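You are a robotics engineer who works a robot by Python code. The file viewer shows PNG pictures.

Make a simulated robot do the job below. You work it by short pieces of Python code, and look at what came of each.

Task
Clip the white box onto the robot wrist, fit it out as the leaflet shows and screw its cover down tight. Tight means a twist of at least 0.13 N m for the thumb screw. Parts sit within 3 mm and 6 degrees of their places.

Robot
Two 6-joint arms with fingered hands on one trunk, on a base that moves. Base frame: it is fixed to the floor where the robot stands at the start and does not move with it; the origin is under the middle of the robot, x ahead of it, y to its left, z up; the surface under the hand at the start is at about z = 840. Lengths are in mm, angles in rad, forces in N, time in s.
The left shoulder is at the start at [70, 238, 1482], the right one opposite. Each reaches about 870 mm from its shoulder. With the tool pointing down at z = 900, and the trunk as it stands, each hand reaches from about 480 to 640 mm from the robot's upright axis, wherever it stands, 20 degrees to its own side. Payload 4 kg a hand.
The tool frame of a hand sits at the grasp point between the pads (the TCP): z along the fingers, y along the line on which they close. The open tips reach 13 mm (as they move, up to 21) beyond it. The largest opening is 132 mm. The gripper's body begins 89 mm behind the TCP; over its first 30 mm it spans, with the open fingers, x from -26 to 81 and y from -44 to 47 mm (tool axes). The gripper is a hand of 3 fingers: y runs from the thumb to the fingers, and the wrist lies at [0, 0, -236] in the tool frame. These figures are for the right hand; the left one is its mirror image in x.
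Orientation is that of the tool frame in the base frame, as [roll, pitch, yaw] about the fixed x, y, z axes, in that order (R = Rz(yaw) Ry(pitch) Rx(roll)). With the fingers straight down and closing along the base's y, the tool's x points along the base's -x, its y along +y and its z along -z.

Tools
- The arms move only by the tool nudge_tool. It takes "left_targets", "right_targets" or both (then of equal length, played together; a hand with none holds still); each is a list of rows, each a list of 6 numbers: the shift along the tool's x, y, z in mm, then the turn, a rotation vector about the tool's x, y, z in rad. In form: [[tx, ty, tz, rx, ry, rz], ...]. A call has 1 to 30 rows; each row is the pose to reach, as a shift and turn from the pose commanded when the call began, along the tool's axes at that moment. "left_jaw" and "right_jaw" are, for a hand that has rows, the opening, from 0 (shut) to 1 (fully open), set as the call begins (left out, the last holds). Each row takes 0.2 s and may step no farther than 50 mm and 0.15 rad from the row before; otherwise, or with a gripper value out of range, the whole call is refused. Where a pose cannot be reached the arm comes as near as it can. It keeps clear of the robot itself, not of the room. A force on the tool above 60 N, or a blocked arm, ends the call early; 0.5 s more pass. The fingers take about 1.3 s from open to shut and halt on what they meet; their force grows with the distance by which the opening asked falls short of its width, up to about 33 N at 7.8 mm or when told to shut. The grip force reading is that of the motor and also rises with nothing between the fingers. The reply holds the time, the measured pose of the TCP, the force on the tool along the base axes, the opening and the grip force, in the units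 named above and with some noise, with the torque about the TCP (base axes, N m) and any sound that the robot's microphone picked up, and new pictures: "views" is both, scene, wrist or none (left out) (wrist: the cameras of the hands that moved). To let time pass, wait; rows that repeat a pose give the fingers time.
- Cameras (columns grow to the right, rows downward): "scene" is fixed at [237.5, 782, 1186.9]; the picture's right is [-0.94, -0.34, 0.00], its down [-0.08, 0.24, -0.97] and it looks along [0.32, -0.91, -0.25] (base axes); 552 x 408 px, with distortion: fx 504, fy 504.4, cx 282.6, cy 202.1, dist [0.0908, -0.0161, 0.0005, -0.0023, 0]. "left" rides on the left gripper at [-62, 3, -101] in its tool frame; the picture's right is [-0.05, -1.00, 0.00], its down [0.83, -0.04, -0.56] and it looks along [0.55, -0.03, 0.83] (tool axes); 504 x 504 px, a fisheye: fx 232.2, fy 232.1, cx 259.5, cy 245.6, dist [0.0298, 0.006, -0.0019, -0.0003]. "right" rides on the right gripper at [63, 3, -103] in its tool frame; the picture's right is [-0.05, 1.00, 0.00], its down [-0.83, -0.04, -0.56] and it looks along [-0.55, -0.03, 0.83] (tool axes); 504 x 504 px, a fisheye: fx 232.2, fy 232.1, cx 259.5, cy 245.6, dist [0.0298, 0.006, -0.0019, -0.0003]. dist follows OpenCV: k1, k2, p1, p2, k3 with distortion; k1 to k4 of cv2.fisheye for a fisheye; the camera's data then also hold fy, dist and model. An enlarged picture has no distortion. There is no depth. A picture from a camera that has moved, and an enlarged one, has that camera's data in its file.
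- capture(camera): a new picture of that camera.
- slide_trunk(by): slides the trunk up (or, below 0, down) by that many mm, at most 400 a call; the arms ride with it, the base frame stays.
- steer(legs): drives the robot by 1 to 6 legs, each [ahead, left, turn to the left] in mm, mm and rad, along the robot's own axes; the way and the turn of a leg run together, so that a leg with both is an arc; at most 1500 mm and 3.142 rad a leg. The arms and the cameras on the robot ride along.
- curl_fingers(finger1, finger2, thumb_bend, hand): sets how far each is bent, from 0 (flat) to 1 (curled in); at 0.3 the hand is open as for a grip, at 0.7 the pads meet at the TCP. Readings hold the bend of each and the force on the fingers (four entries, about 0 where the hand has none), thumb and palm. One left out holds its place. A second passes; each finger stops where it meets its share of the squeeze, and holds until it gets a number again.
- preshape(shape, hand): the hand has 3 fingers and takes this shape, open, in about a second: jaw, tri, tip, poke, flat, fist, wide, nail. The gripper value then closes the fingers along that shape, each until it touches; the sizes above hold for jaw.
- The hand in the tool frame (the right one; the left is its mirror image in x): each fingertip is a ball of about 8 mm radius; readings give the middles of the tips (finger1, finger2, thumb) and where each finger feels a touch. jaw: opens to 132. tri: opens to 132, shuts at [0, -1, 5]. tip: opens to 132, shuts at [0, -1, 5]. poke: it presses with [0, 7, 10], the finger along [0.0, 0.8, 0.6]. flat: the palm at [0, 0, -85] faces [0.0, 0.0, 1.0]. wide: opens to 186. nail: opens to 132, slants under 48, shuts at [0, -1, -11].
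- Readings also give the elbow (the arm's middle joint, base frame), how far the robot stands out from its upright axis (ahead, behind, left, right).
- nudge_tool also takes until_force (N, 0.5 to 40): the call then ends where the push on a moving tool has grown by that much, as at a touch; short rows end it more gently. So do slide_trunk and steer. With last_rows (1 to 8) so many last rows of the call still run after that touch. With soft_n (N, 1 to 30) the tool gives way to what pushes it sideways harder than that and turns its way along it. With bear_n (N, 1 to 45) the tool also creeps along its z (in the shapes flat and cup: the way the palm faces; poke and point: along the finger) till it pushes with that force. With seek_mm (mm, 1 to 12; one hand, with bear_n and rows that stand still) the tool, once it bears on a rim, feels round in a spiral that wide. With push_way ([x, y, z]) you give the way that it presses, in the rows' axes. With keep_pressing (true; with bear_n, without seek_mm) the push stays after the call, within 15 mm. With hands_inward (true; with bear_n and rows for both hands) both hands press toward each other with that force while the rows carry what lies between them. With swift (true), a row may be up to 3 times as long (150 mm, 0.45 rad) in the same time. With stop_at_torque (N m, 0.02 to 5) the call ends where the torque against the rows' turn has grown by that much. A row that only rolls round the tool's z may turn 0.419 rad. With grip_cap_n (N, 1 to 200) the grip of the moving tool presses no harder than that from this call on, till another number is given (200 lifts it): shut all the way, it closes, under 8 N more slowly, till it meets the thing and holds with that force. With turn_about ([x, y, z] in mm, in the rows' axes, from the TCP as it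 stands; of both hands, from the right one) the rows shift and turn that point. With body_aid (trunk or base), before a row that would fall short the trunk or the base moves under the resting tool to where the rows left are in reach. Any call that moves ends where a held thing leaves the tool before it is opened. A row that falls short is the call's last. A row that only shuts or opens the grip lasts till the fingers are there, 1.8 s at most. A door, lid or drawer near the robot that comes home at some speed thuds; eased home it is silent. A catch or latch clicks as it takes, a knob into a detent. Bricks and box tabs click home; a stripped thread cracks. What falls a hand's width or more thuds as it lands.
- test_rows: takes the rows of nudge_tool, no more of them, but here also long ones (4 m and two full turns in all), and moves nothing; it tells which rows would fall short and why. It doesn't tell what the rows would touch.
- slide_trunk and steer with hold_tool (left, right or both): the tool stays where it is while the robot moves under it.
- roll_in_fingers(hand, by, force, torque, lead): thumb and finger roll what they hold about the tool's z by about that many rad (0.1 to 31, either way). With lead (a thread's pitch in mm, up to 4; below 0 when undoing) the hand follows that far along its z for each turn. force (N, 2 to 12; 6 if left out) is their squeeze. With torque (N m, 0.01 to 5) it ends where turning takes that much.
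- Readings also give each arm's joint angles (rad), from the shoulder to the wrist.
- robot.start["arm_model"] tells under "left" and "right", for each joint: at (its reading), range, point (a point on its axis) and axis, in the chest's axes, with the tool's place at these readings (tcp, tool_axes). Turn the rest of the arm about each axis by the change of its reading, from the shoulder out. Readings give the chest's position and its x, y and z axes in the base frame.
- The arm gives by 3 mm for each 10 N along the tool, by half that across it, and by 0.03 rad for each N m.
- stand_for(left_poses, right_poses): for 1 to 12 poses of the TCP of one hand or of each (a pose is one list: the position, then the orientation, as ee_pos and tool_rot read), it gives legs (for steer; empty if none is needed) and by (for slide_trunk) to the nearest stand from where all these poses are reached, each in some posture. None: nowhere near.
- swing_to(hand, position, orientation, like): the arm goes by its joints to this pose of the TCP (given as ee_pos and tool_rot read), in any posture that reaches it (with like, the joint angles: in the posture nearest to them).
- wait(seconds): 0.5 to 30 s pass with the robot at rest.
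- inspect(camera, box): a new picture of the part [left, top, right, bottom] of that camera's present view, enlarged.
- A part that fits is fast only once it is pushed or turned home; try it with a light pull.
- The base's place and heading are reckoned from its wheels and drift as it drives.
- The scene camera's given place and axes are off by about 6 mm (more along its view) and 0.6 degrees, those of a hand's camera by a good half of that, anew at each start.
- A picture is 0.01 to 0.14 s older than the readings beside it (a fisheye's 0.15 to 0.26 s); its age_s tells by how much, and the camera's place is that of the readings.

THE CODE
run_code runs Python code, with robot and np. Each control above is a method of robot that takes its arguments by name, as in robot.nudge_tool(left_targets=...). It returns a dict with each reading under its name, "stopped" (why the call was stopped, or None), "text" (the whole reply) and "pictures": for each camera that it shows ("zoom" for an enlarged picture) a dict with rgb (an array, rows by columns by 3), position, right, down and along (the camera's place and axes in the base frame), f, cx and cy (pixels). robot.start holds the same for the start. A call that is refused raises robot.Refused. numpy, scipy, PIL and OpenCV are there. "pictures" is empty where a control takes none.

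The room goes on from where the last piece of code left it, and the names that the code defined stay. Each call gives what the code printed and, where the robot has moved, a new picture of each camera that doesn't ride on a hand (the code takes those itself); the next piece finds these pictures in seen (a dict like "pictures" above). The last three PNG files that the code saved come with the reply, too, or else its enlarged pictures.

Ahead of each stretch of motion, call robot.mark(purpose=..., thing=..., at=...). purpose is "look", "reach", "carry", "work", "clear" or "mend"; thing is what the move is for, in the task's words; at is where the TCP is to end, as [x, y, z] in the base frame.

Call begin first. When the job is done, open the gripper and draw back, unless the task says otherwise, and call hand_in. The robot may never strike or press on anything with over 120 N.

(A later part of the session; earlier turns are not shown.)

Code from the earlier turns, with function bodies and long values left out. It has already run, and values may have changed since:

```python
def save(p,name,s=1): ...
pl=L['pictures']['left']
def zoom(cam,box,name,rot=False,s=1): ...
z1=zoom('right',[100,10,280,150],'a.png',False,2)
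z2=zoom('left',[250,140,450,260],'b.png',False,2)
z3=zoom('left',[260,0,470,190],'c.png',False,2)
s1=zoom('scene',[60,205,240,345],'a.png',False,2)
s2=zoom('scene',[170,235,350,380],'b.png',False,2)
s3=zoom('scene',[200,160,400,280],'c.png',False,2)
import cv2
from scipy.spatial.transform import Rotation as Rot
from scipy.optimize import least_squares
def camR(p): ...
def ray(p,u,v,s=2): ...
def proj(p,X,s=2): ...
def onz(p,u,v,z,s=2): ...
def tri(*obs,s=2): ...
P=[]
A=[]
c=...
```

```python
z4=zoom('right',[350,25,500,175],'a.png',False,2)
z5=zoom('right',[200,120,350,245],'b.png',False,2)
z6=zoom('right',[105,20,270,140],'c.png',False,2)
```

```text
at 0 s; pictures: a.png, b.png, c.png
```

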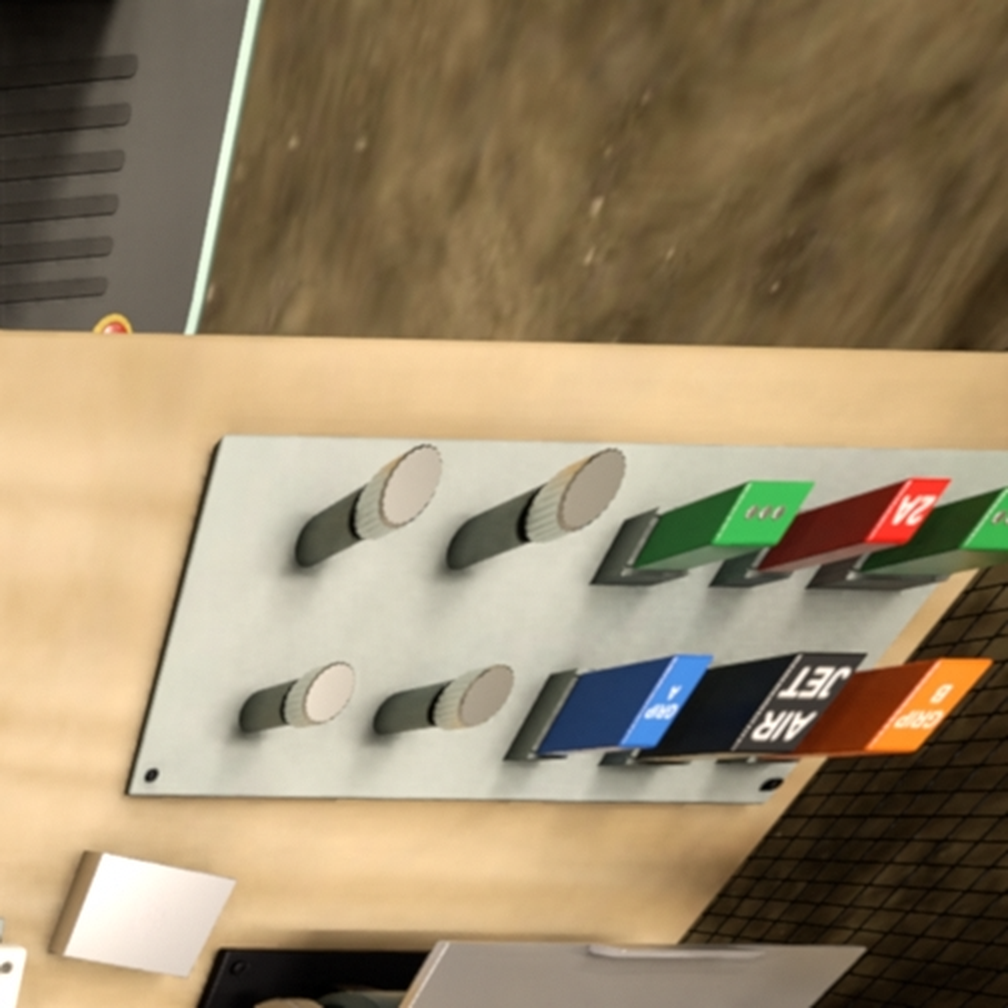

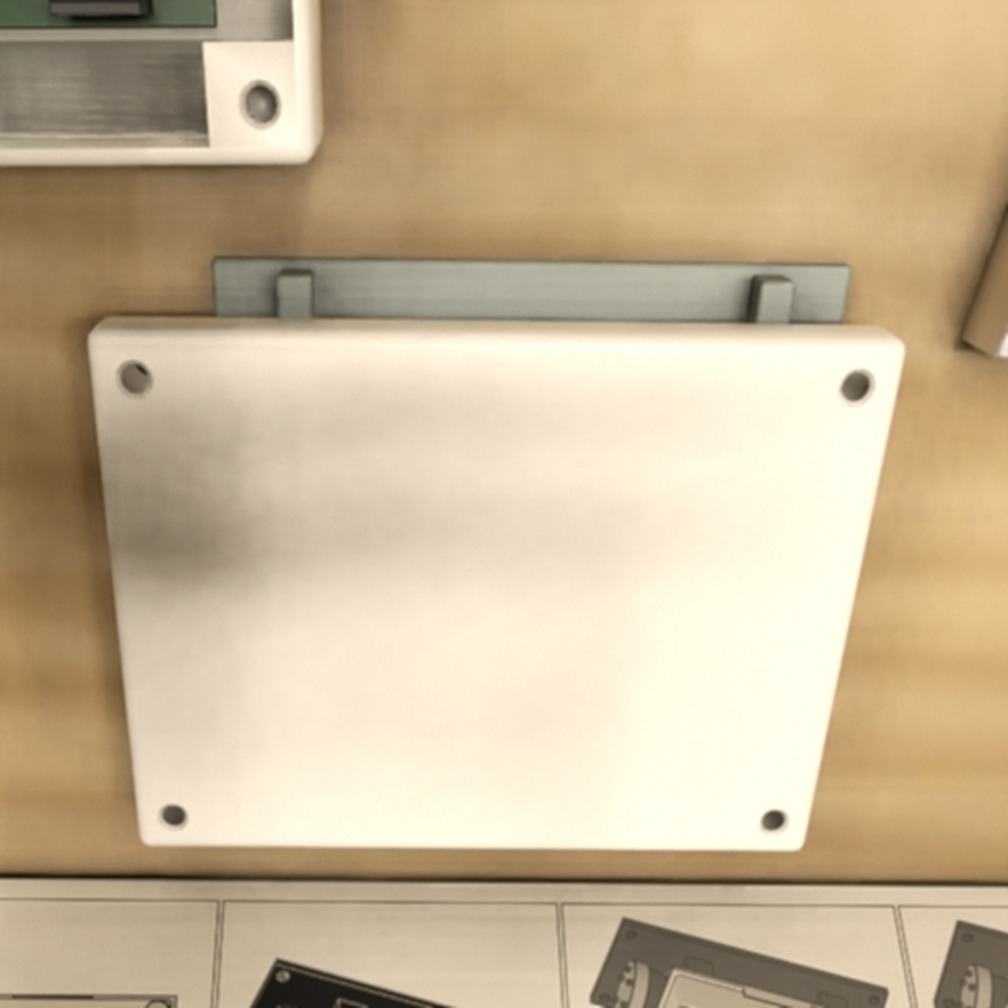

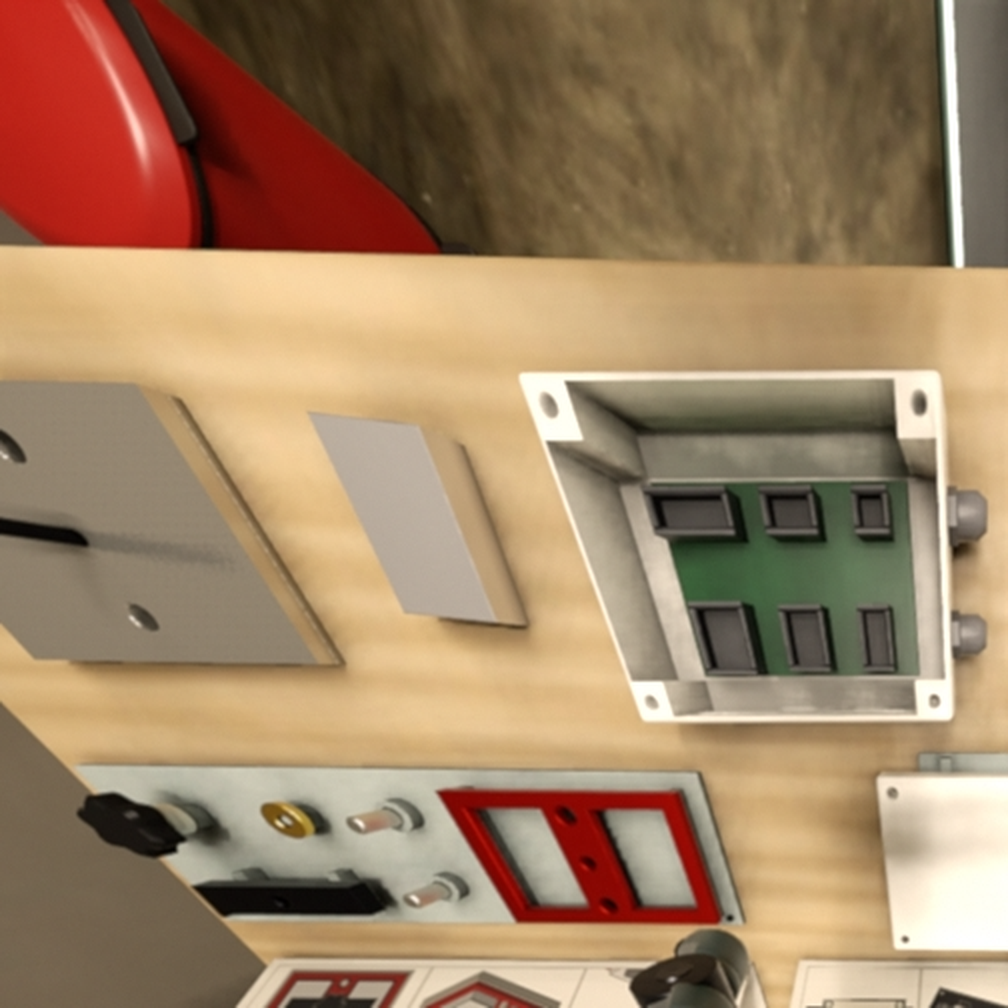

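```python
obs={
'pNL':[('L',z3,83,744),('S',s1,551,383),('R',z4,865,947)],
'pFL':[('L',z3,166,287),('S',s1,73,297)],
'pFR':[('L',z3,662,382),('S',s1,560,87)],
'pNR':[('L',z3,428,788),('S',s1,968,145),('R',z4,441,941)],
'tFL':[('L',z2,58,388),('S',s2,85,655)],
'tNL':[('L',z2,27,650),('S',s2,563,771)],
'tFR':[('L',z2,846,484),('R',z4,131,794)],
'tNR':[('S',s2,1018,202),('R',z4,224,436)],
'sc1':[('L',z2,608,573),('S',s2,618,143),('R',z4,487,696)],
'sc2':[('L',z2,769,590),('S',s2,708,69),('R',z4,328,693)],
'sc3':[('S',s2,806,174),('R',z4,593,490)],
'sc4':[('L',z2,691,708),('S',s2,884,96),('R',z4,411,486)],
'g3':[('L',z2,367,666),('S',s2,692,306),('R',z4,765,513)],
'g7':[('L',z2,123,641),('S',s2,508,490)],
'bNL':[('R',z1,892,390),('S',s3,851,389)],
'bFL':[('R',z1,907,680),('S',s3,570,358),('R',z5,260,103),('L',z3,777,881)],
'bFR':[('R',z1,631,681),('S',s3,692,269),('L',z3,987,902)],
'bNR':[('R',z1,532,392),('S',s3,937,293)],
'cNL':[('L',z3,642,767),('S',s3,305,475),('R',z5,856,385)],
'cFL':[('L',z3,835,518),('S',s3,35,438),('R',z5,773,820)],
'cNR':[('L',z3,869,799),('S',s3,472,364),('R',z5,135,377)],
'cFR':[('S',s3,232,335),('R',z5,174,815)],
'k1':[('L',z2,904,235),('S',s3,141,600),('R',z4,190,976)],
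'k2':[('L',z2,797,384),('S',s3,266,630),('R',z4,235,880)],
'k3':[('L',z2,958,436),('S',s3,394,560),('R',z4,103,853)],
}
def corr(p,c):
    # c: shift and rotvec in the camera's own axes
    q=dict(p); Rm=camR(p); q['position']=np.array(p['position'])+Rm.T@c[:3]
    Rn=Rot.from_rotvec(c[3:6]).as_matrix().T@Rm
    q['right'],q['down'],q['along']=Rn; return q
names=list(obs); X0=np.array([tri(*[(p,u,v) for _,p,u,v in obs[n]])[0] for n in names])
ci={'L':0,'R':1,'S':2}
def res(x):
    C=x[:18].reshape(3,6); X=dict(zip(names,x[18:].reshape(-1,3))); r=[]
    for n in names:
        for k,p,u,v in obs[n]: r+=list((proj(corr(p,C[ci[k]]),X[n])[0]-[u,v])/1.5)
    for i,(a,b) in enumerate([(2.5,.005),(2.5,.005),(6,.01)]): r+=list(C[i,:3]/a)+list(C[i,3:]/b)
    for g in (['pNL','pFL','pFR','pNR'],['tFL','tNL','tFR','tNR'],['sc1','sc2','sc3','sc4'],['bNL','bFL','bFR','bNR'],['cNL','cFL','cFR','cNR'],['k1','k2','k3']):
        zz=np.array([X[n][2] for n in g]); r+=list((zz-zz.mean())/0.3)
    return np.array(r)
sol=least_squares(res,np.r_[np.zeros(18),X0.ravel()],loss='soft_l1',x_scale='jac')
C0=sol.x[:18].reshape(3,6); XX=dict(zip(names,sol.x[18:].reshape(-1,3)))
print(C0*[1,1,1,1000,1000,1000])
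for n in names: print(n,XX[n],[ (proj(corr(p,C0[ci[k]]),XX[n])[0]-[u,v]).round(1).tolist() for k,p,u,v in obs[n]])
for a,b in [('bNL','bFL'),('bNR','bFR'),('bNL','bNR'),('bFL','bFR'),('cNL','cFL'),('cNR','cFR'),('cNL','cNR'),('cFL','cFR'),('pNL','pFL'),('pNR','pFR'),('pNL','pNR'),('pFL','pFR')]:
    d=XX[b]-XX[a]; print(a,b,np.linalg.norm(d).round(1),np.degrees(np.arctan2(d[1],d[0])).round(2))
```

```text
[[-0.45  2.75 -8.99  2.95  1.51  1.21]
 [-0.1  -0.84  3.65  0.44  1.23  0.95]
 [ 2.05  7.05  2.64 -3.48 11.84 -3.49]]
pNL [592.82 258.04 927.62] [[-0.6, 0.3], [0.2, 0.5], [-0.5, 0.4]]
pFL [728.81 249.7  927.38] [[-0.2, 0.1], [-0.1, -0.4]]
pFR [717.12  63.33 927.48] [[1.4, 2.7], [-2.0, 0.9]]
pNR [581.36  71.59 927.29] [[5.3, 1.6], [0.2, 0.6], [1.7, 2.0]]
tFL [540.   288.81 840.87] [[-0.4, 1.2], [-0.5, -1.0]]
tNL [425.51 295.71 841.07] [[0.3, 0.2], [-0.1, 0.2]]
tFR [519.26 -39.71 841.14] [[-0.7, -0.3], [-0.9, -0.1]]
tNR [403.99 -32.33 841.1 ] [[0.6, 0.3], [0.1, 0.5]]
sc1 [494.01  76.69 888.09] [[0.4, -0.9], [0.2, 0.6], [0.2, -0.4]]
sc2 [489.76  11.19 888.03] [[0.8, 0.1], [-0.1, 0.7], [0.4, -0.1]]
sc3 [438.92  80.4  888.02] [[-0.2, -0.0], [-0.1, -0.2]]
sc4 [434.77  15.48 887.98] [[1.0, 2.9], [-0.3, 0.7], [0.4, 0.4]]
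g3 [445.84 154.94 880.48] [[-0.7, -0.8], [0.1, -0.5], [-0.3, -0.4]]
g7 [452.63 257.7  880.39] [[-0.6, -1.3], [0.5, -0.3]]
bNL [ 422.11 -221.2   885.88] [[-0.6, -1.0], [-1.8, 0.7]]
bFL [ 533.44 -226.08  885.94] [[-0.1, 0.1], [-0.9, 0.5], [-0.3, -0.1], [-0.6, 0.3]]
bFR [ 525.53 -387.88  885.75] [[0.4, 0.1], [-0.3, -1.0], [0.2, 1.8]]
bNR [ 414.86 -382.35  885.85] [[0.5, 0.8], [2.9, -0.8]]
cNL [ 594.26 -100.47  869.77] [[0.4, -0.1], [-1.2, 0.2], [-0.2, -0.7]]
cFL [ 704.52 -107.5   869.71] [[0.4, -0.4], [0.5, 0.2], [0.3, -0.1]]
cNR [ 584.43 -260.61  869.74] [[-0.3, -1.2], [1.2, -0.4], [0.1, 0.2]]
cFR [ 694.58 -267.52  869.75] [[-0.2, -0.1], [-0.1, -0.2]]
k1 [607.29   7.2  859.07] [[-3.7, -1.2], [1.2, -0.9], [-1.8, 0.6]]
k2 [559.46  16.78 858.85] [[-0.4, -1.8], [1.1, -2.0], [0.7, -0.1]]
k3 [543.54 -55.46 859.  ] [[0.2, 0.4], [-0.5, 0.4], [-0.1, -0.3]]
bNL bFL 111.4 -2.51
bNR bFR 110.8 -2.86
bNL bNR 161.3 -92.57
bFL bFR 162.0 -92.8
cNL cFL 110.5 -3.65
cNR cFR 110.4 -3.59
cNL cNR 160.4 -93.51
cFL cFR 160.3 -93.55
pNL pFL 136.2 -3.51
pNR pFR 136.0 -3.48
pNL pNR 186.8 -93.52
pFL pFR 186.7 -93.59
at 0 s; pictures: none, as the robot has not moved
```

```python
AM=robot.start['arm_model']
def fk(h,q):
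    m=AM[h]; T=np.eye(4)
    for i in range(7):
        a=np.array(m['axis'][i],float)
        if np.linalg.norm(a)<.5: continue
        a/=np.linalg.norm(a); p=np.array(m['point'][i]); Rm=Rot.from_rotvec(a*(q[i]-m['at'][i])).as_matrix()
        Ti=np.eye(4); Ti[:3,:3]=Rm; Ti[:3,3]=p-Rm@p; T=T@Ti
        if i==1: el=(T@np.r_[m['point'][3],1])[:3]
    return (T@np.r_[m['tcp'],1])[:3], T[:3,:3]@np.array(m['tool_axes']).T, el
def Rdown(psi):
    # tool z down, tool y along base heading psi
    y=np.array([np.cos(psi),np.sin(psi),0]); z=np.array([0,0,-1.]); return np.stack([np.cross(y,z),y,z],1)
def ik(h,p,Rm,q0):
    idx=[0,1,3,4,5,6]; lo=np.array(AM[h]['range'])[idx,0]; hi=np.array(AM[h]['range'])[idx,1]
    def f(x):
        q=np.zeros(7); q[idx]=x; a,b,_=fk(h,q); return np.r_[a-p,300*Rot.from_matrix(b@Rm.T).as_rotvec()]
    s=least_squares(f,np.clip(np.array(q0)[idx],lo+1e-3,hi-1e-3),bounds=(lo,hi)); q=np.zeros(7); q[idx]=s.x
    return q,np.linalg.norm(s.fun)
q0=np.array(robot.start['right_joint angles']); q0[6]=0
psi=np.radians(-3.5)
T={'box0':(474,-304,865),'plate':(655,161,955),'plateHi':(655,161,1040),'orange':(508,255,878),'g7':(452,258,872),'g7hi':(452,258,1000),'sc4':(435,15,882),'sc4hi':(435,15,1040),'cover':(644,-184,862),'coverHi':(644,-184,960),'hFL':(715,237,1000),'hFLhi':(715,237,1050),'hNR':(595,84,1000)}
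for base in [(0,0,0),(70,300,-60),(100,300,-100),(60,350,-100),(100,250,-100)]:
    print(base)
    for n,p in T.items():
        if (base==(0,0,0))!=(n=='box0'): continue
        pc=np.array(p)-np.array([4.5+base[0]+4,0.9+base[1],1482.5+base[2]])
        q,e=ik('right',pc,Rdown(psi),q0); print('  ',n,q,round(e,1),fk('right',q)[2].round(0))
```

```text
(0, 0, 0)
   box0 [ 0.2   0.15  0.    1.21  0.14 -1.42  0.01] 0.0 [ 159. -285. -304.]
(70, 300, -60)
   plate [ 0.57 -0.2   0.    1.13 -0.17 -1.71  0.15] 0.0 [ 262. -173. -246.]
   plateHi [ 0.63 -0.23  0.    1.31 -0.2  -1.95  0.12] 0.0 [ 273. -165. -234.]
   orange [ 0.14 -0.4   0.    1.4  -0.34 -1.59  0.13] 33.5 [ 137. -113. -287.]
   g7 [-0.03 -0.4   0.    1.56 -0.31 -1.59  0.06] 53.3 [  88. -113. -295.]
   g7hi [ 0.06 -0.4   0.    1.88 -0.26 -2.01 -0.  ] 86.3 [ 114. -113. -292.]
   sc4 [-0.18  0.19  0.    1.88  0.19 -1.7   0.12] 0.0 [  40. -299. -315.]
   sc4hi [-0.11  0.52  0.    2.27  0.62 -2.01  0.44] 23.0 [  65. -397. -279.]
   cover [ 0.89  0.39  0.    0.19  0.27 -1.12 -0.37] 5.3 [ 315. -361. -162.]
   coverHi [ 0.67  0.47  0.    0.87  0.36 -1.59 -0.23] 0.0 [ 266. -383. -205.]
   hFL [ 0.94 -0.3   0.    0.6  -0.17 -1.56  0.3 ] 0.0 [ 332. -145. -154.]
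   hFLhi [ 0.94 -0.31  0.    0.76 -0.18 -1.72  0.29] 0.0 [ 329. -140. -155.]
   hNR [ 0.39 -0.06  0.    1.59 -0.06 -1.98  0.06] 0.0 [ 215. -218. -284.]
(100, 300, -100)
   plate [ 0.49 -0.24  0.    1.39 -0.23 -1.88  0.11] 0.0 [ 238. -161. -260.]
   plateHi [ 0.55 -0.29  0.    1.49 -0.29 -2.01  0.08] 25.2 [ 253. -147. -244.]
   orange [ 0.06 -0.4   0.    1.61 -0.3  -1.73  0.06] 56.2 [ 115. -113. -292.]
   g7 [-0.11 -0.4   0.    1.78 -0.27 -1.72 -0.  ] 74.8 [  64. -113. -296.]
   g7hi [-0.06 -0.4   0.    2.08 -0.22 -2.01 -0.06] 109.2 [  78. -113. -296.]
   sc4 [-0.26  0.25  0.    2.08  0.25 -1.8   0.18] 0.0 [  14. -317. -307.]
   sc4hi [-0.13  0.74  0.    2.43  0.88 -2.01  0.68] 20.3 [  64. -455. -237.]
   cover [ 0.55  0.47  0.    0.87  0.4  -1.48 -0.24] 0.0 [ 241. -383. -227.]
   coverHi [ 0.53  0.55  0.    1.17  0.48 -1.76 -0.15] 0.0 [ 230. -406. -219.]
   hFL [ 0.78 -0.34  0.    1.   -0.25 -1.81  0.25] 0.0 [ 300. -130. -192.]
   hFLhi [ 0.83 -0.36  0.    1.08 -0.26 -1.93  0.24] 0.0 [ 307. -126. -180.]
   hNR [ 0.3  -0.09  0.    1.77 -0.11 -2.01  0.04] 31.7 [ 189. -208. -295.]
(60, 350, -100)
   plate [ 0.61 -0.1   0.    1.21 -0.09 -1.83  0.1 ] 0.0 [ 274. -205. -242.]
   plateHi [ 0.7  -0.12  0.    1.32 -0.1  -2.01  0.09] 10.8 [ 293. -201. -224.]
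   orange [ 0.11 -0.4   0.    1.61 -0.39 -1.73  0.05] 8.9 [ 129. -113. -289.]
   g7 [-0.05 -0.4   0.    1.76 -0.35 -1.73 -0.01] 28.5 [  82. -113. -296.]
   g7hi [ 0.03 -0.4   0.    2.02 -0.33 -2.01 -0.08] 64.4 [ 105. -113. -293.]
   sc4 [-0.15  0.42  0.    1.92  0.42 -1.75  0.21] 0.0 [  53. -369. -293.]
   sc4hi [-0.01  0.78  0.    2.24  0.9  -2.01  0.57] 6.9 [  94. -463. -228.]
   cover [ 0.95  0.47  0.    0.19  0.28 -1.18 -0.44] 13.4 [ 316. -384. -141.]
   coverHi [ 0.83  0.53  0.    0.69  0.35 -1.59 -0.34] 0.0 [ 289. -401. -164.]
   hFL [ 0.93 -0.22  0.    0.77 -0.13 -1.71  0.22] 0.0 [ 335. -168. -161.]
   hFLhi [ 0.96 -0.23  0.    0.87 -0.14 -1.84  0.21] 0.0 [ 339. -165. -153.]
   hNR [ 0.45  0.09  0.    1.59  0.09 -2.01  0.06] 17.0 [ 231. -267. -274.]
(100, 250, -100)
   plate [ 0.5  -0.35  0.    1.32 -0.32 -1.84  0.15] 0.0 [ 237. -127. -248.]
   plateHi [ 0.58 -0.4   0.    1.44 -0.38 -2.01  0.11] 12.8 [ 252. -113. -230.]
   orange [ 0.15 -0.4   0.    1.47 -0.24 -1.71  0.12] 88.5 [ 139. -113. -287.]
   g7 [-0.04 -0.4   0.    1.65 -0.2  -1.71  0.05] 108.2 [  84. -113. -295.]
   g7hi [ 0.01 -0.4   0.    1.96 -0.15 -2.01  0.01] 142.3 [  98. -113. -294.]
   sc4 [-0.26 -0.01  0.    2.09 -0.01 -1.83  0.06] 0.0 [  14. -234. -317.]
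   sc4hi [-0.24 -0.4   0.    2.47 -0.51 -2.01 -0.33] 58.2 [  25. -113. -293.]
   cover [ 0.48  0.4   0.    1.02  0.35 -1.54 -0.14] 0.0 [ 229. -362. -247.]
   coverHi [ 0.49  0.47  0.    1.3   0.42 -1.82 -0.06] 0.0 [ 227. -384. -237.]
   hFL [ 0.87 -0.4   0.    0.82 -0.25 -1.73  0.34] 6.9 [ 310. -113. -166.]
   hFLhi [ 0.92 -0.4   0.    0.88 -0.22 -1.85  0.33] 13.2 [ 319. -113. -153.]
   hNR [ 0.3  -0.28  0.    1.76 -0.33 -2.01 -0.01] 22.9 [ 187. -148. -284.]
at 0 s; pictures: none, as the robot has not moved
```

```python
T={'plate':(655,161,955),'plateHi':(655,161,1030),'orange':(508,255,878),'orangeHi':(520,250,960),'g7':(452,258,872),'g7hi':(452,258,940),'mid':(560,220,1030),'sc4':(435,15,882),'sc4hi':(435,15,940),'sc3':(439,80,882),'cover':(644,-184,862),'coverHi':(644,-184,930),'hFL':(715,237,1000),'hFLhi':(715,237,1040),'hNR':(595,84,1040),'hNL':(604,244,1040),'hFR':(705,77,1000)}
def relpose(base,p,psi):
    bx,by,th,dz=base; Rz=Rot.from_euler('z',th).as_matrix()
    return Rz.T@(np.array(p)-[bx,by,0])-np.array([8.5,0.9,1482.5+dz-3]), Rdown(psi-th)
def margins(base,names_=None,h='right'):
    out={}
    for n,p in T.items():
        if names_ and n not in names_: continue
        pc,Rm=relpose(base,p,psi); q,e=ik(h,pc,Rm,q0)
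        out[n]=round(min(q[1]+0.401,(q[3]-0.35)/2,2.007+q[5],2.5-q[3])-e/300,2)
    return out
import time; t0=time.time(); best=[]
for th in (0,0.2,0.4):
  for bx in (100,150):
    for by in (150,220,290,360):
        if time.time()-t0>40: break
        m=margins((bx,by,th,-10),['g7','cover','hFL','hNL','sc4hi','hNR']); best.append((min(m.values()),(bx,by,th),m))
for b in sorted(best,key=lambda x:-x[0])[:10]: print(b)
```

```text
(np.float64(-0.02), (150, 360, 0.4), {'g7': np.float64(0.29), 'sc4hi': np.float64(0.3), 'cover': np.float64(0.21), 'hFL': np.float64(0.15), 'hNR': np.float64(0.33), 'hNL': np.float64(-0.02)})
(np.float64(-0.03), (150, 360, 0.2), {'g7': np.float64(0.09), 'sc4hi': np.float64(0.37), 'cover': np.float64(0.16), 'hFL': np.float64(0.17), 'hNR': np.float64(0.15), 'hNL': np.float64(-0.03)})
(np.float64(-0.03), (100, 220, 0.4), {'g7': np.float64(-0.03), 'sc4hi': np.float64(0.3), 'cover': np.float64(0.37), 'hFL': np.float64(0.25), 'hNR': np.float64(0.02), 'hNL': np.float64(0.01)})
(np.float64(-0.03), (100, 290, 0.4), {'g7': np.float64(0.14), 'sc4hi': np.float64(0.34), 'cover': np.float64(0.25), 'hFL': np.float64(0.2), 'hNR': np.float64(0.25), 'hNL': np.float64(-0.03)})
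(np.float64(-0.04), (100, 290, 0.2), {'g7': np.float64(-0.04), 'sc4hi': np.float64(0.4), 'cover': np.float64(0.16), 'hFL': np.float64(0.27), 'hNR': np.float64(-0.01), 'hNL': np.float64(0.05)})
(np.float64(-0.05), (150, 290, 0.4), {'g7': np.float64(0.03), 'sc4hi': np.float64(0.26), 'cover': np.float64(0.37), 'hFL': np.float64(0.13), 'hNR': np.float64(0.31), 'hNL': np.float64(-0.05)})
(np.float64(-0.08), (150, 360, 0), {'g7': np.float64(-0.06), 'sc4hi': np.float64(0.43), 'cover': np.float64(-0.08), 'hFL': np.float64(0.15), 'hNR': np.float64(-0.02), 'hNL': np.float64(-0.03)})
(np.float64(-0.09), (100, 360, 0.4), {'g7': np.float64(0.38), 'sc4hi': np.float64(0.4), 'cover': np.float64(-0.09), 'hFL': np.float64(0.21), 'hNR': np.float64(0.51), 'hNL': np.float64(-0.01)})
(np.float64(-0.1), (150, 290, 0.2), {'g7': np.float64(-0.1), 'sc4hi': np.float64(0.3), 'cover': np.float64(0.33), 'hFL': np.float64(0.21), 'hNR': np.float64(-0.02), 'hNL': np.float64(-0.01)})
(np.float64(-0.11), (150, 220, 0.4), {'g7': np.float64(-0.11), 'sc4hi': np.float64(0.22), 'cover': np.float64(0.47), 'hFL': np.float64(0.17), 'hNR': np.float64(0.01), 'hNL': np.float64(0.02)})
at 0 s; pictures: none, as the robot has not moved
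```

```python
zb1=zoom('left',[250,200,390,340],'a.png',False,2)
zb2=zoom('right',[230,0,380,60],'b.png',False,2)
zb3=zoom('scene',[0,280,420,408],'c.png',False,2)
print('fence',onz(pl,205,388,0),onz(pl,195,100,0))
print('table corner',onz(corr(pl,C0[0]),484,463,836), onz(corr(pl,C0[0]),530,20,836), 'edge',onz(corr(z1,C0[1]),0,238,836),onz(corr(z1,C0[1]),1000,262,836))
```

```text
fence [ 156.25 1249.41    0.  ] [ 997.89 1161.99    0.  ]
table corner [402.06 321.43 836.  ] [762.13 300.44 836.  ] edge [ 338.82 -631.78  836.  ] [ 369.32 -168.49  836.  ]
at 0 s; pictures: a.png, b.png, c.png
```

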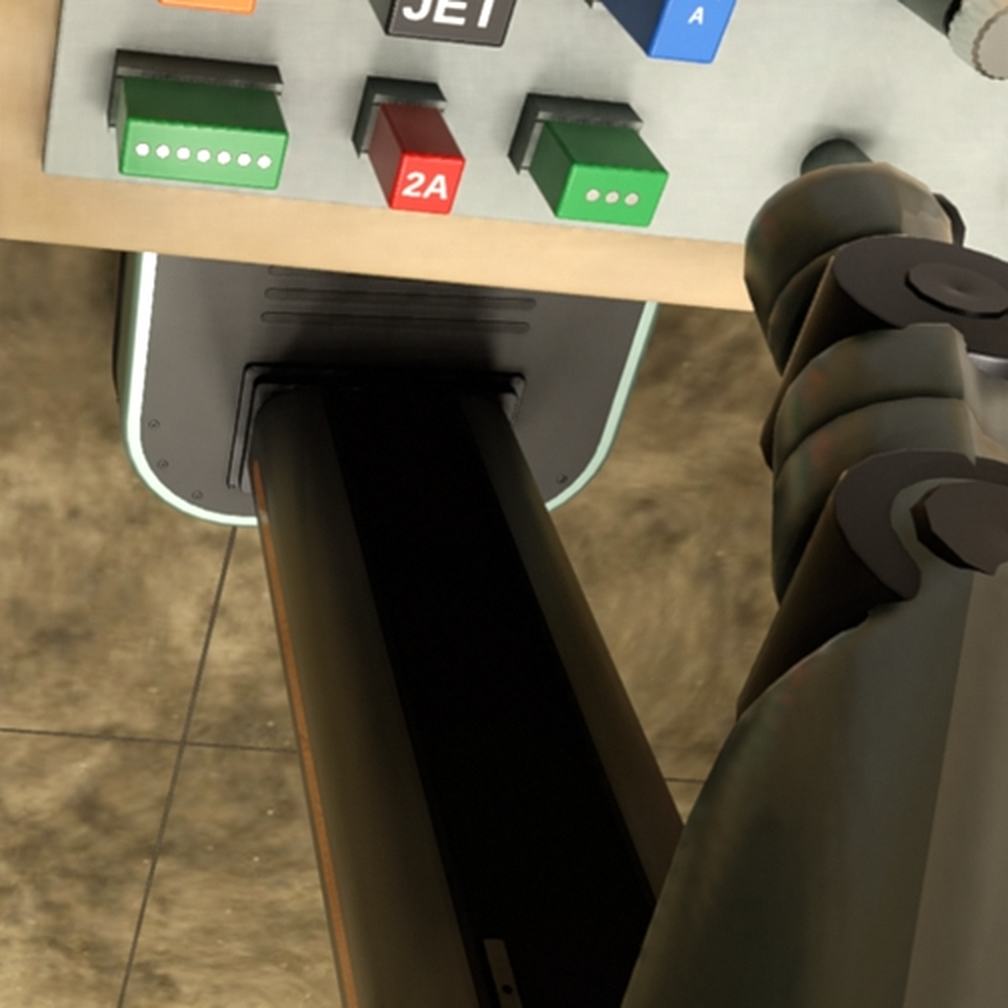

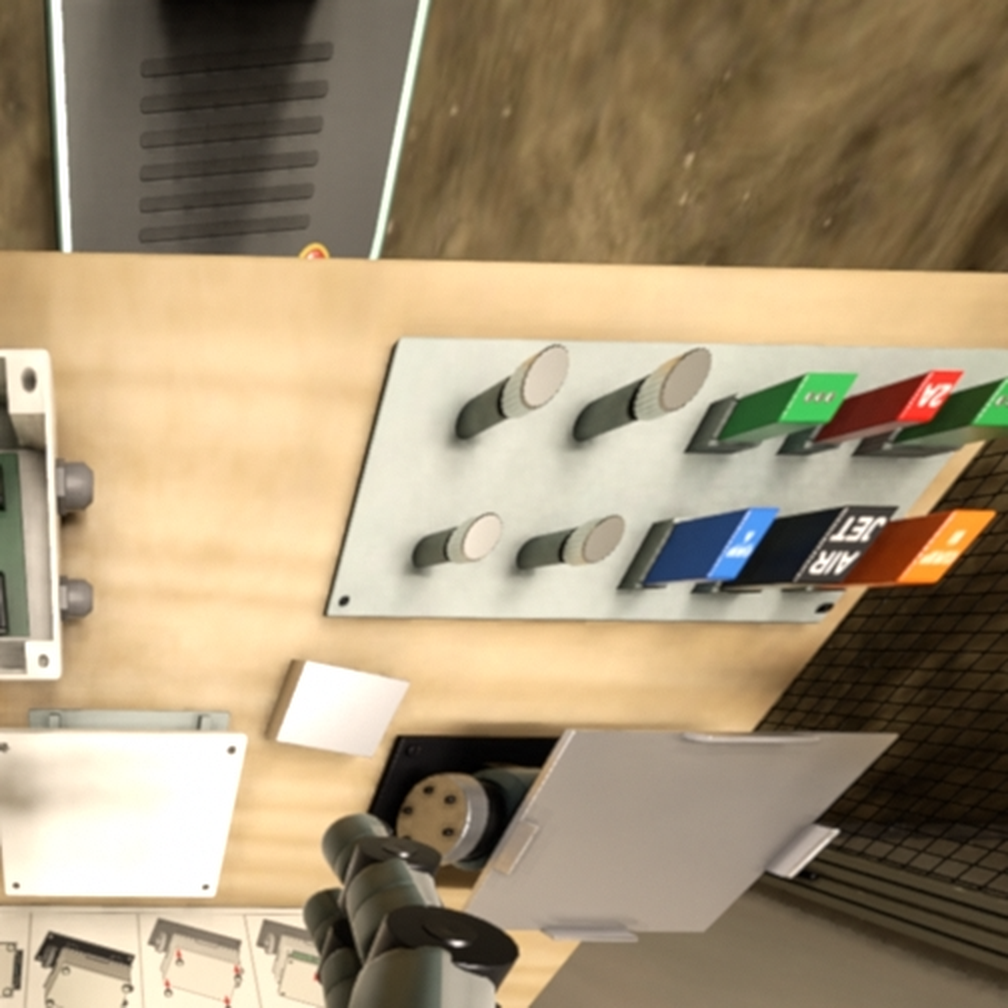

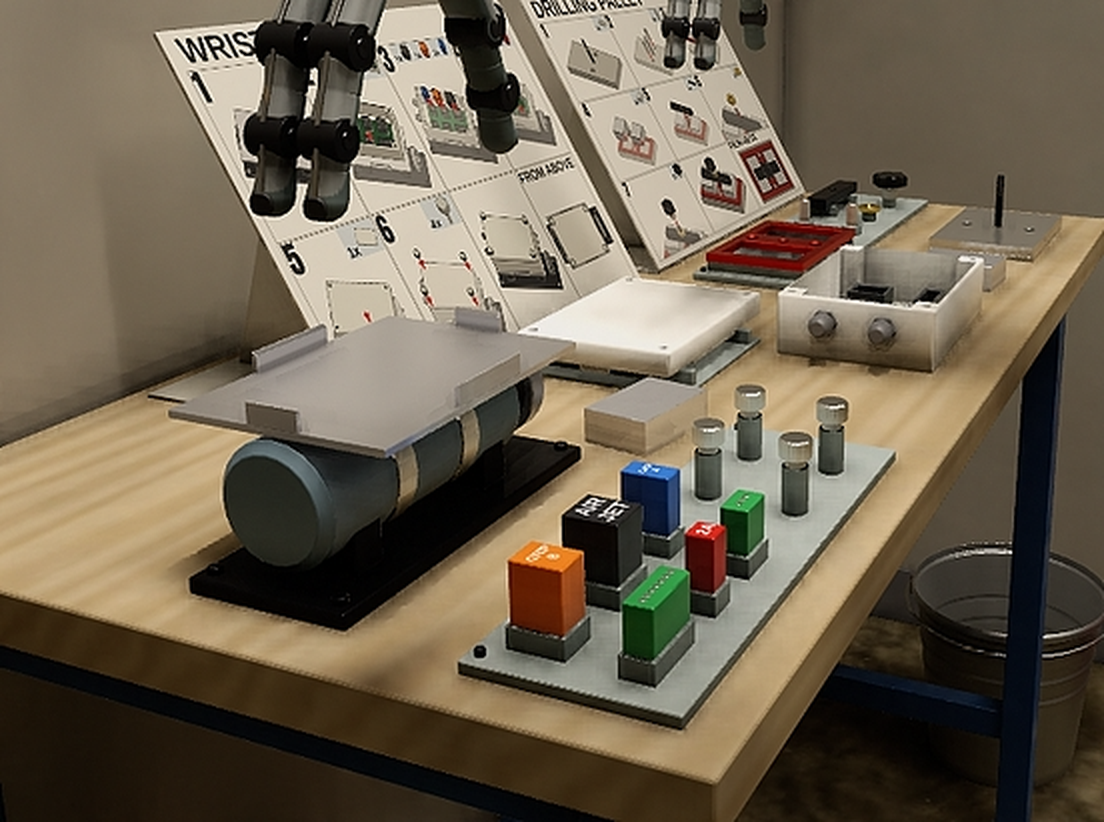

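```python
for zt in (150,250,350):
    print(zt,[onz(zb2,u,v,zt)[:2].round(0).tolist() for u,v in [(65,252),(52,0),(374,259),(427,0),(314,254)]],[onz(zb1,u,v,zt)[:2].round(0).tolist() for u,v in [(148,253),(135,440),(650,302),(608,440),(240,522)]])
S=corr(zb3,C0[2])
print('table corners',onz(S,715,784,836),onz(S,1104,218,836))
def onplane(p,u,v,n,d0,s=2):
    o,d=ray(p,u,v,s); n=np.array(n,float); return o+d*(d0-n@o)/(n@d)
for x in (360,390,420,450): print('leg',onplane(S,1035,380,[1,0,0],x),onplane(S,1015,800,[1,0,0],x))
zz=zoom('scene',[330,200,552,408],'a.png',False,2)
```

```text
150 [[63.0, -207.0], [-116.0, -208.0], [92.0, 237.0], [-93.0, 241.0], [83.0, 149.0]] [[-10.0, 196.0], [-210.0, 191.0], [-37.0, -240.0], [-188.0, -243.0], [-305.0, 83.0]]
250 [[107.0, -206.0], [-55.0, -207.0], [133.0, 195.0], [-34.0, 199.0], [125.0, 116.0]] [[50.0, 206.0], [-131.0, 202.0], [25.0, -188.0], [-112.0, -191.0], [-217.0, 104.0]]
350 [[151.0, -205.0], [6.0, -207.0], [174.0, 153.0], [25.0, 157.0], [167.0, 82.0]] [[109.0, 216.0], [-52.0, 213.0], [87.0, -136.0], [-35.0, -138.0], [-129.0, 125.0]]
table corners [398.76 328.02 836.  ] [ 332.04 -827.91  836.  ]
leg [ 360.   -443.44  759.21] [ 360.   -522.45  252.92]
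leg [ 390.   -739.17  657.69] [ 390.   -837.27   29.07]
leg [  420.   -1034.89   556.16] [  420.   -1152.09  -194.78]
leg [  450.   -1330.62   454.64] [  450.   -1466.9   -418.63]
at 0 s; pictures: a.png
```

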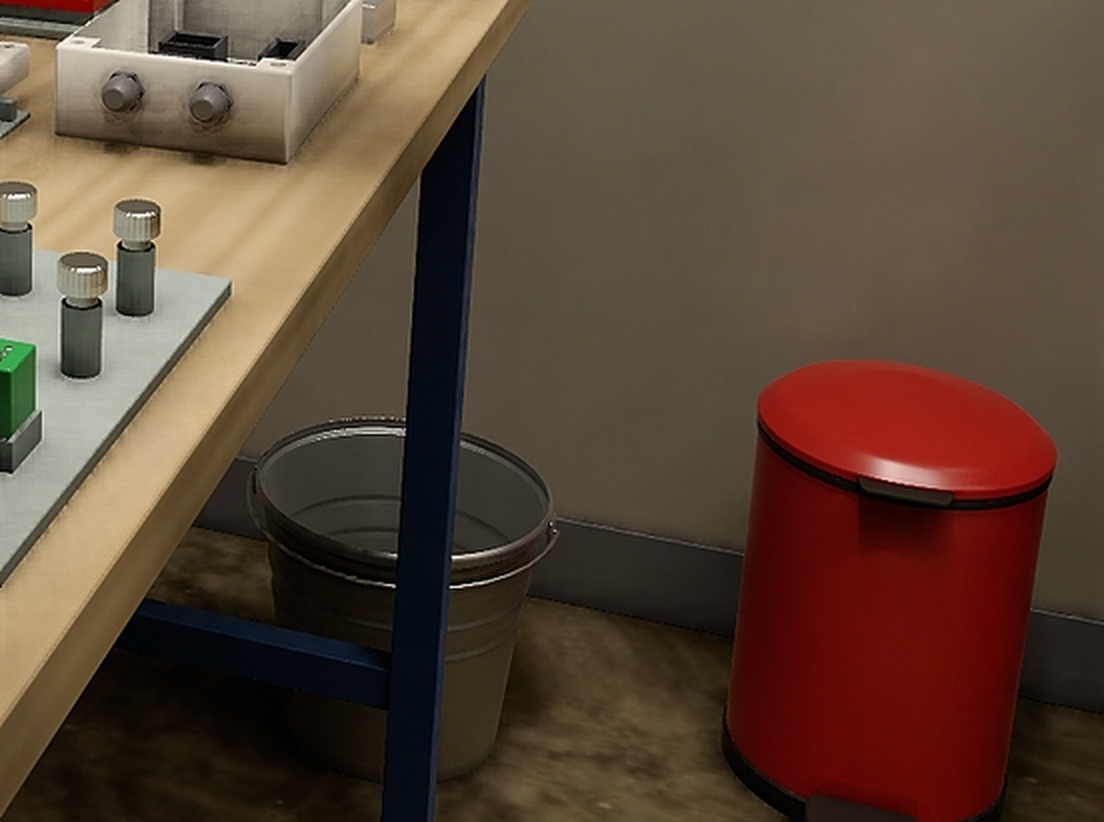

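```python
for b in [(80,250,0.45,0),(80,270,0.4,0),(70,240,0.5,0),(60,260,0.45,0),(90,230,0.5,0)]:
    print(b,{k:float(v) for k,v in margins(b).items()})
```

```text
(80, 250, 0.45, 0) {'plate': 0.31, 'plateHi': 0.1, 'orange': 0.24, 'orangeHi': 0.23, 'g7': 0.13, 'g7hi': 0.05, 'mid': 0.0, 'sc4': 0.56, 'sc4hi': 0.37, 'sc3': 0.56, 'cover': 0.25, 'coverHi': 0.41, 'hFL': 0.27, 'hFLhi': 0.15, 'hNR': 0.19, 'hNL': 0.01, 'hFR': 0.29}
(80, 270, 0.4, 0) {'plate': 0.31, 'plateHi': 0.1, 'orange': 0.23, 'orangeHi': 0.22, 'g7': 0.13, 'g7hi': 0.05, 'mid': 0.01, 'sc4': 0.59, 'sc4hi': 0.39, 'sc3': 0.58, 'cover': 0.19, 'coverHi': 0.37, 'hFL': 0.28, 'hFLhi': 0.16, 'hNR': 0.17, 'hNL': 0.01, 'hFR': 0.29}
(70, 240, 0.5, 0) {'plate': 0.33, 'plateHi': 0.12, 'orange': 0.28, 'orangeHi': 0.23, 'g7': 0.17, 'g7hi': 0.1, 'mid': 0.01, 'sc4': 0.57, 'sc4hi': 0.37, 'sc3': 0.56, 'cover': 0.25, 'coverHi': 0.41, 'hFL': 0.28, 'hFLhi': 0.16, 'hNR': 0.25, 'hNL': 0.01, 'hFR': 0.32}
(60, 260, 0.45, 0) {'plate': 0.34, 'plateHi': 0.12, 'orange': 0.29, 'orangeHi': 0.23, 'g7': 0.19, 'g7hi': 0.13, 'mid': 0.01, 'sc4': 0.61, 'sc4hi': 0.41, 'sc3': 0.6, 'cover': 0.15, 'coverHi': 0.34, 'hFL': 0.3, 'hFLhi': 0.19, 'hNR': 0.21, 'hNL': 0.02, 'hFR': 0.32}
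(90, 230, 0.5, 0) {'plate': 0.3, 'plateHi': 0.09, 'orange': 0.22, 'orangeHi': 0.21, 'g7': 0.11, 'g7hi': 0.01, 'mid': -0.0, 'sc4': 0.53, 'sc4hi': 0.33, 'sc3': 0.53, 'cover': 0.32, 'coverHi': 0.47, 'hFL': 0.24, 'hFLhi': 0.13, 'hNR': 0.23, 'hNL': -0.0, 'hFR': 0.3}
at 0 s; pictures: none, as the robot has not moved
```

```python
from scipy.spatial.transform import Slerp
from scipy.ndimage import gaussian_filter1d
LOG=[]
def pose(r,h='right'): return np.array(r[h+'_ee_pos'],float), Rot.from_euler('xyz',r[h+'_tool_rot']).as_matrix()
cmd=list(pose(robot.start)); last=robot.start
def status(r):
    p,Rm=pose(r); dp=p-cmd[0]; dr=Rot.from_matrix(Rm@cmd[1].T).as_rotvec()
    print(f"t={r['t']} stop={r['stopped']} pos={p} psi={np.degrees(np.arctan2(Rm[1,1],Rm[0,1])):.2f} tilt={Rm[:2,2]*1000} meas-cmd={dp} {dr*1000} F={r['right_wrist_force']} M={r['right_moment']} w={r['right_grip_width']} gf={r['right_finger_force']} ff={r['right_finger forces']}")
    for l in r['text'].split('\n'):
        k=l.split(':')[0]
        if not (k.startswith(('left_','right_','robot x','stands out','chest','trunk travel')) or k=='t'): print('   >',l)
def plan(wps,v=35,w=0.13,blend=15,start=None,ease=2.0):
    st=start or cmd
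    P=[np.array(st[0],float)]; Rs=[st[1]]
    for p,Rm in wps: P.append(np.array(p,float)); Rs.append(Rs[-1] if Rm is None else Rm)
    P=np.array(P); RR=Rot.from_matrix(np.array(Rs))
    seg=np.array([max(np.linalg.norm(P[i+1]-P[i])/v,(RR[i+1]*RR[i].inv()).magnitude()/w,1e-3) for i in range(len(P)-1)])
    s=np.r_[0,np.cumsum(seg)]; N=1000; u=np.linspace(0,s[-1],N)
    D=np.stack([np.interp(u,s,P[:,k]) for k in range(3)],1)
    if len(P)>2 and blend>0:
        sg=blend/v/s[-1]*N; ext=np.r_[2*D[0]-D[:0:-1],D,2*D[-1]-D[-2::-1]]; D=gaussian_filter1d(ext,sg,axis=0)[N-1:2*N-1]
    n=int(np.ceil(s[-1]+ease)); t=(np.arange(n)+.5)
    vel=np.minimum(1,np.minimum(t,n-t)/max(ease,.5)); uu=np.minimum(np.cumsum(vel)/vel.sum()*s[-1],s[-1])
    sl=Slerp(s,RR)
    out=[(np.array([np.interp(x,u,D[:,k]) for k in range(3)]),sl(x).as_matrix()) for x in uu]
    out[-1]=(P[-1],Rs[-1]); return out
def torows(poses):
    return [np.r_[cmd[1].T@(p-cmd[0]),Rot.from_matrix(cmd[1].T@Rm).as_rotvec()].round(5).tolist() for p,Rm in poses]
def run(poses,jaw=None,resync=False,quiet=False,**kw):
    global last
    if jaw is not None: kw['right_jaw']=float(jaw)
    r=robot.nudge_tool(right_targets=torows(poses),**kw); last=r
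    cmd[0],cmd[1]=np.array(poses[-1][0],float),poses[-1][1]
    if not quiet: status(r)
    if r['stopped'] or resync or 'bear_n' in kw or 'soft_n' in kw: cmd[0]=pose(r)[0]
    LOG.append(r); return r
def go(wps,jaw=None,v=35,w=0.13,blend=15,ease=2.0,**kw): return run(plan(wps,v,w,blend,ease=ease),jaw,**kw)
def test(poses): print(robot.test_rows(right_targets=torows(poses))['text'])
psiB=np.radians(-2.65)
pp=plan([((478,-300,1000),Rdown(psiB))]); test(pp+[(np.array([474,-304,874.]),Rdown(psiB))])
robot.mark(purpose='reach',thing='white box',at=[474,-304,874])
r=robot.preshape(shape='wide',hand='right'); status(r); print(r['right_fingertips'],r['right_bend'])
r=run(pp,views='wrist'); print(r['right_joint angles'])
w1=r['pictures']['right']; save(w1,'a.png',2); print({k:v for k,v in w1.items() if k!='rgb'})
```

```text
every row is in reach
right fingertips at the last pose, as now bent (base frame): [[546.0, -296.0, 869.0], [545.0, -320.0, 869.0], [397.0, -301.0, 870.0]]
t=0.9 stop=None pos=[ 588.3 -203.2 1090.3] psi=90.03 tilt=[-2.   -0.59] meas-cmd=[0.3 0.1 0. ] [0. 0. 0.] F=[0.5, 0.2, -0.6] M=[0.01, -0.03, 0.04] w=185.1 gf=0.1 ff=[0.0, 0.0, 0.0, 0.0, 0.0, 0.0]
[[12.5, 102.5, -12.0], [-12.2, 101.7, -12.1], [1.2, -100.5, -15.3]] [0.03, 0.03, 0.0]
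t=5.0 stop=None pos=[ 475.  -300.5  998.7] psi=-2.51 tilt=[ 0.5  -2.02] meas-cmd=[-3.  -0.5 -1.3] [-2.02 -0.5   2.46] F=[0.4, 0.6, -0.1] M=[-0.03, -0.04, 0.0] w=185.6 gf=0.0 ff=[0.1, 0.0, 0.1, 0.0, 0.1, 0.0]
   > right joints allow a turn about the tool's z of: [2.793, -2.967]
[0.197, 0.192, 0.0, 1.655, 0.194, -1.848, 0.061]
{'position': array([ 481.3, -236.5, 1104.5]), 'right': array([ 1. , -0.1, -0. ]), 'down': array([-0.08, -0.83,  0.56]), 'along': array([-0.06, -0.55, -0.83]), 'f': 232.2, 'cx': 259.5, 'cy': 245.6, 'fy': 232.1, 'dist': array([ 0.03,  0.01, -0.  , -0.  ]), 'model': 'fisheye', 'age_s': 0.202}
at 5 s; pictures: scene, a.png
```

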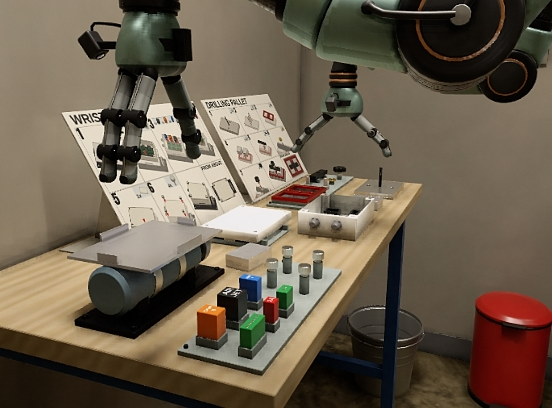

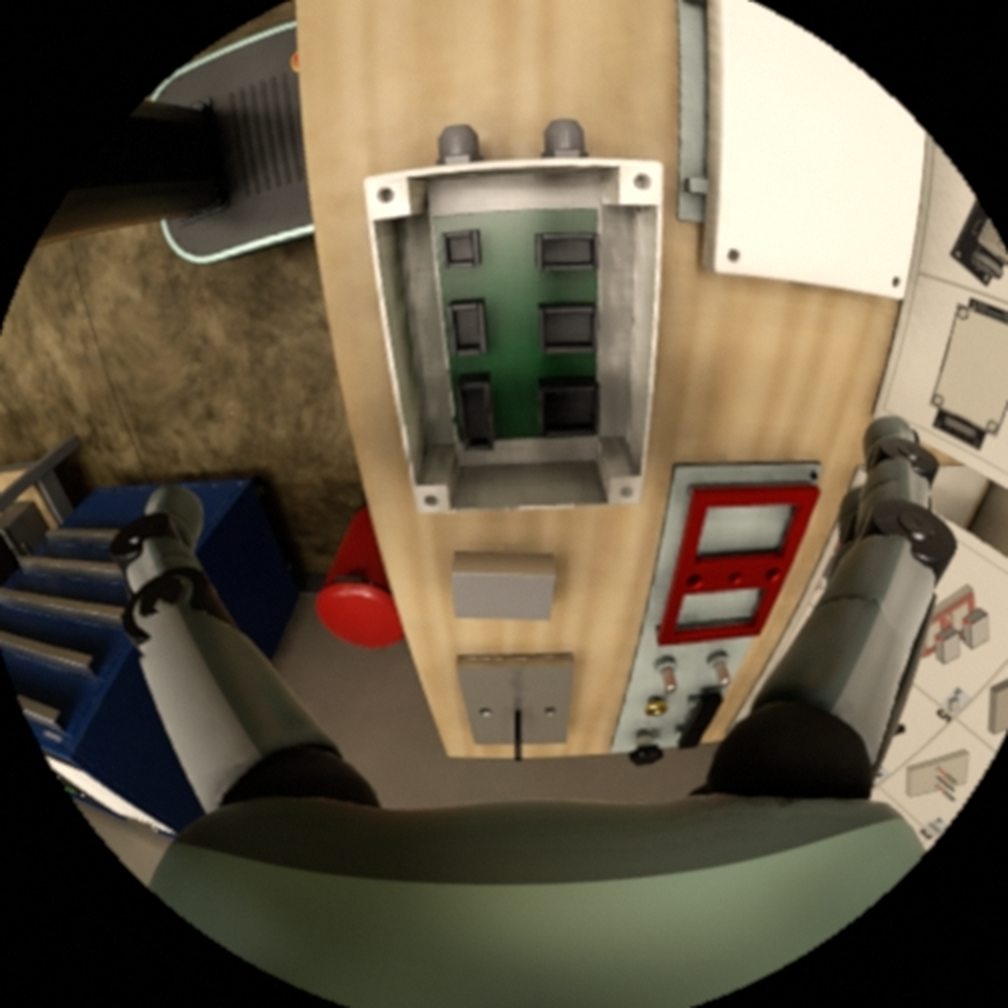

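```python
def fkbase(r,h='right'):
    p,Rm,_=fk(h,r[h+'_joint angles']); A=np.array(r['chest axes']).T
    return np.array(r['chest position'])+A@p, A@Rm
print(fkbase(r)[0], fkbase(robot.start)[0])
y1=zoom('right',[175,55,340,265],'a.png',False,2)
y2=zoom('right',[215,105,310,230],'b.png',False,2)
y3=zoom('scene',[270,80,410,250],'c.png',False,2)
print(y1['position'],w1['position'])
```

```text
[ 471.84 -299.7  1001.84] [ 583.15 -203.72 1092.61]
[ 481.3 -236.5 1104.5] [ 481.3 -236.5 1104.5]
at 5 s; pictures: a.png, b.png, c.png
```

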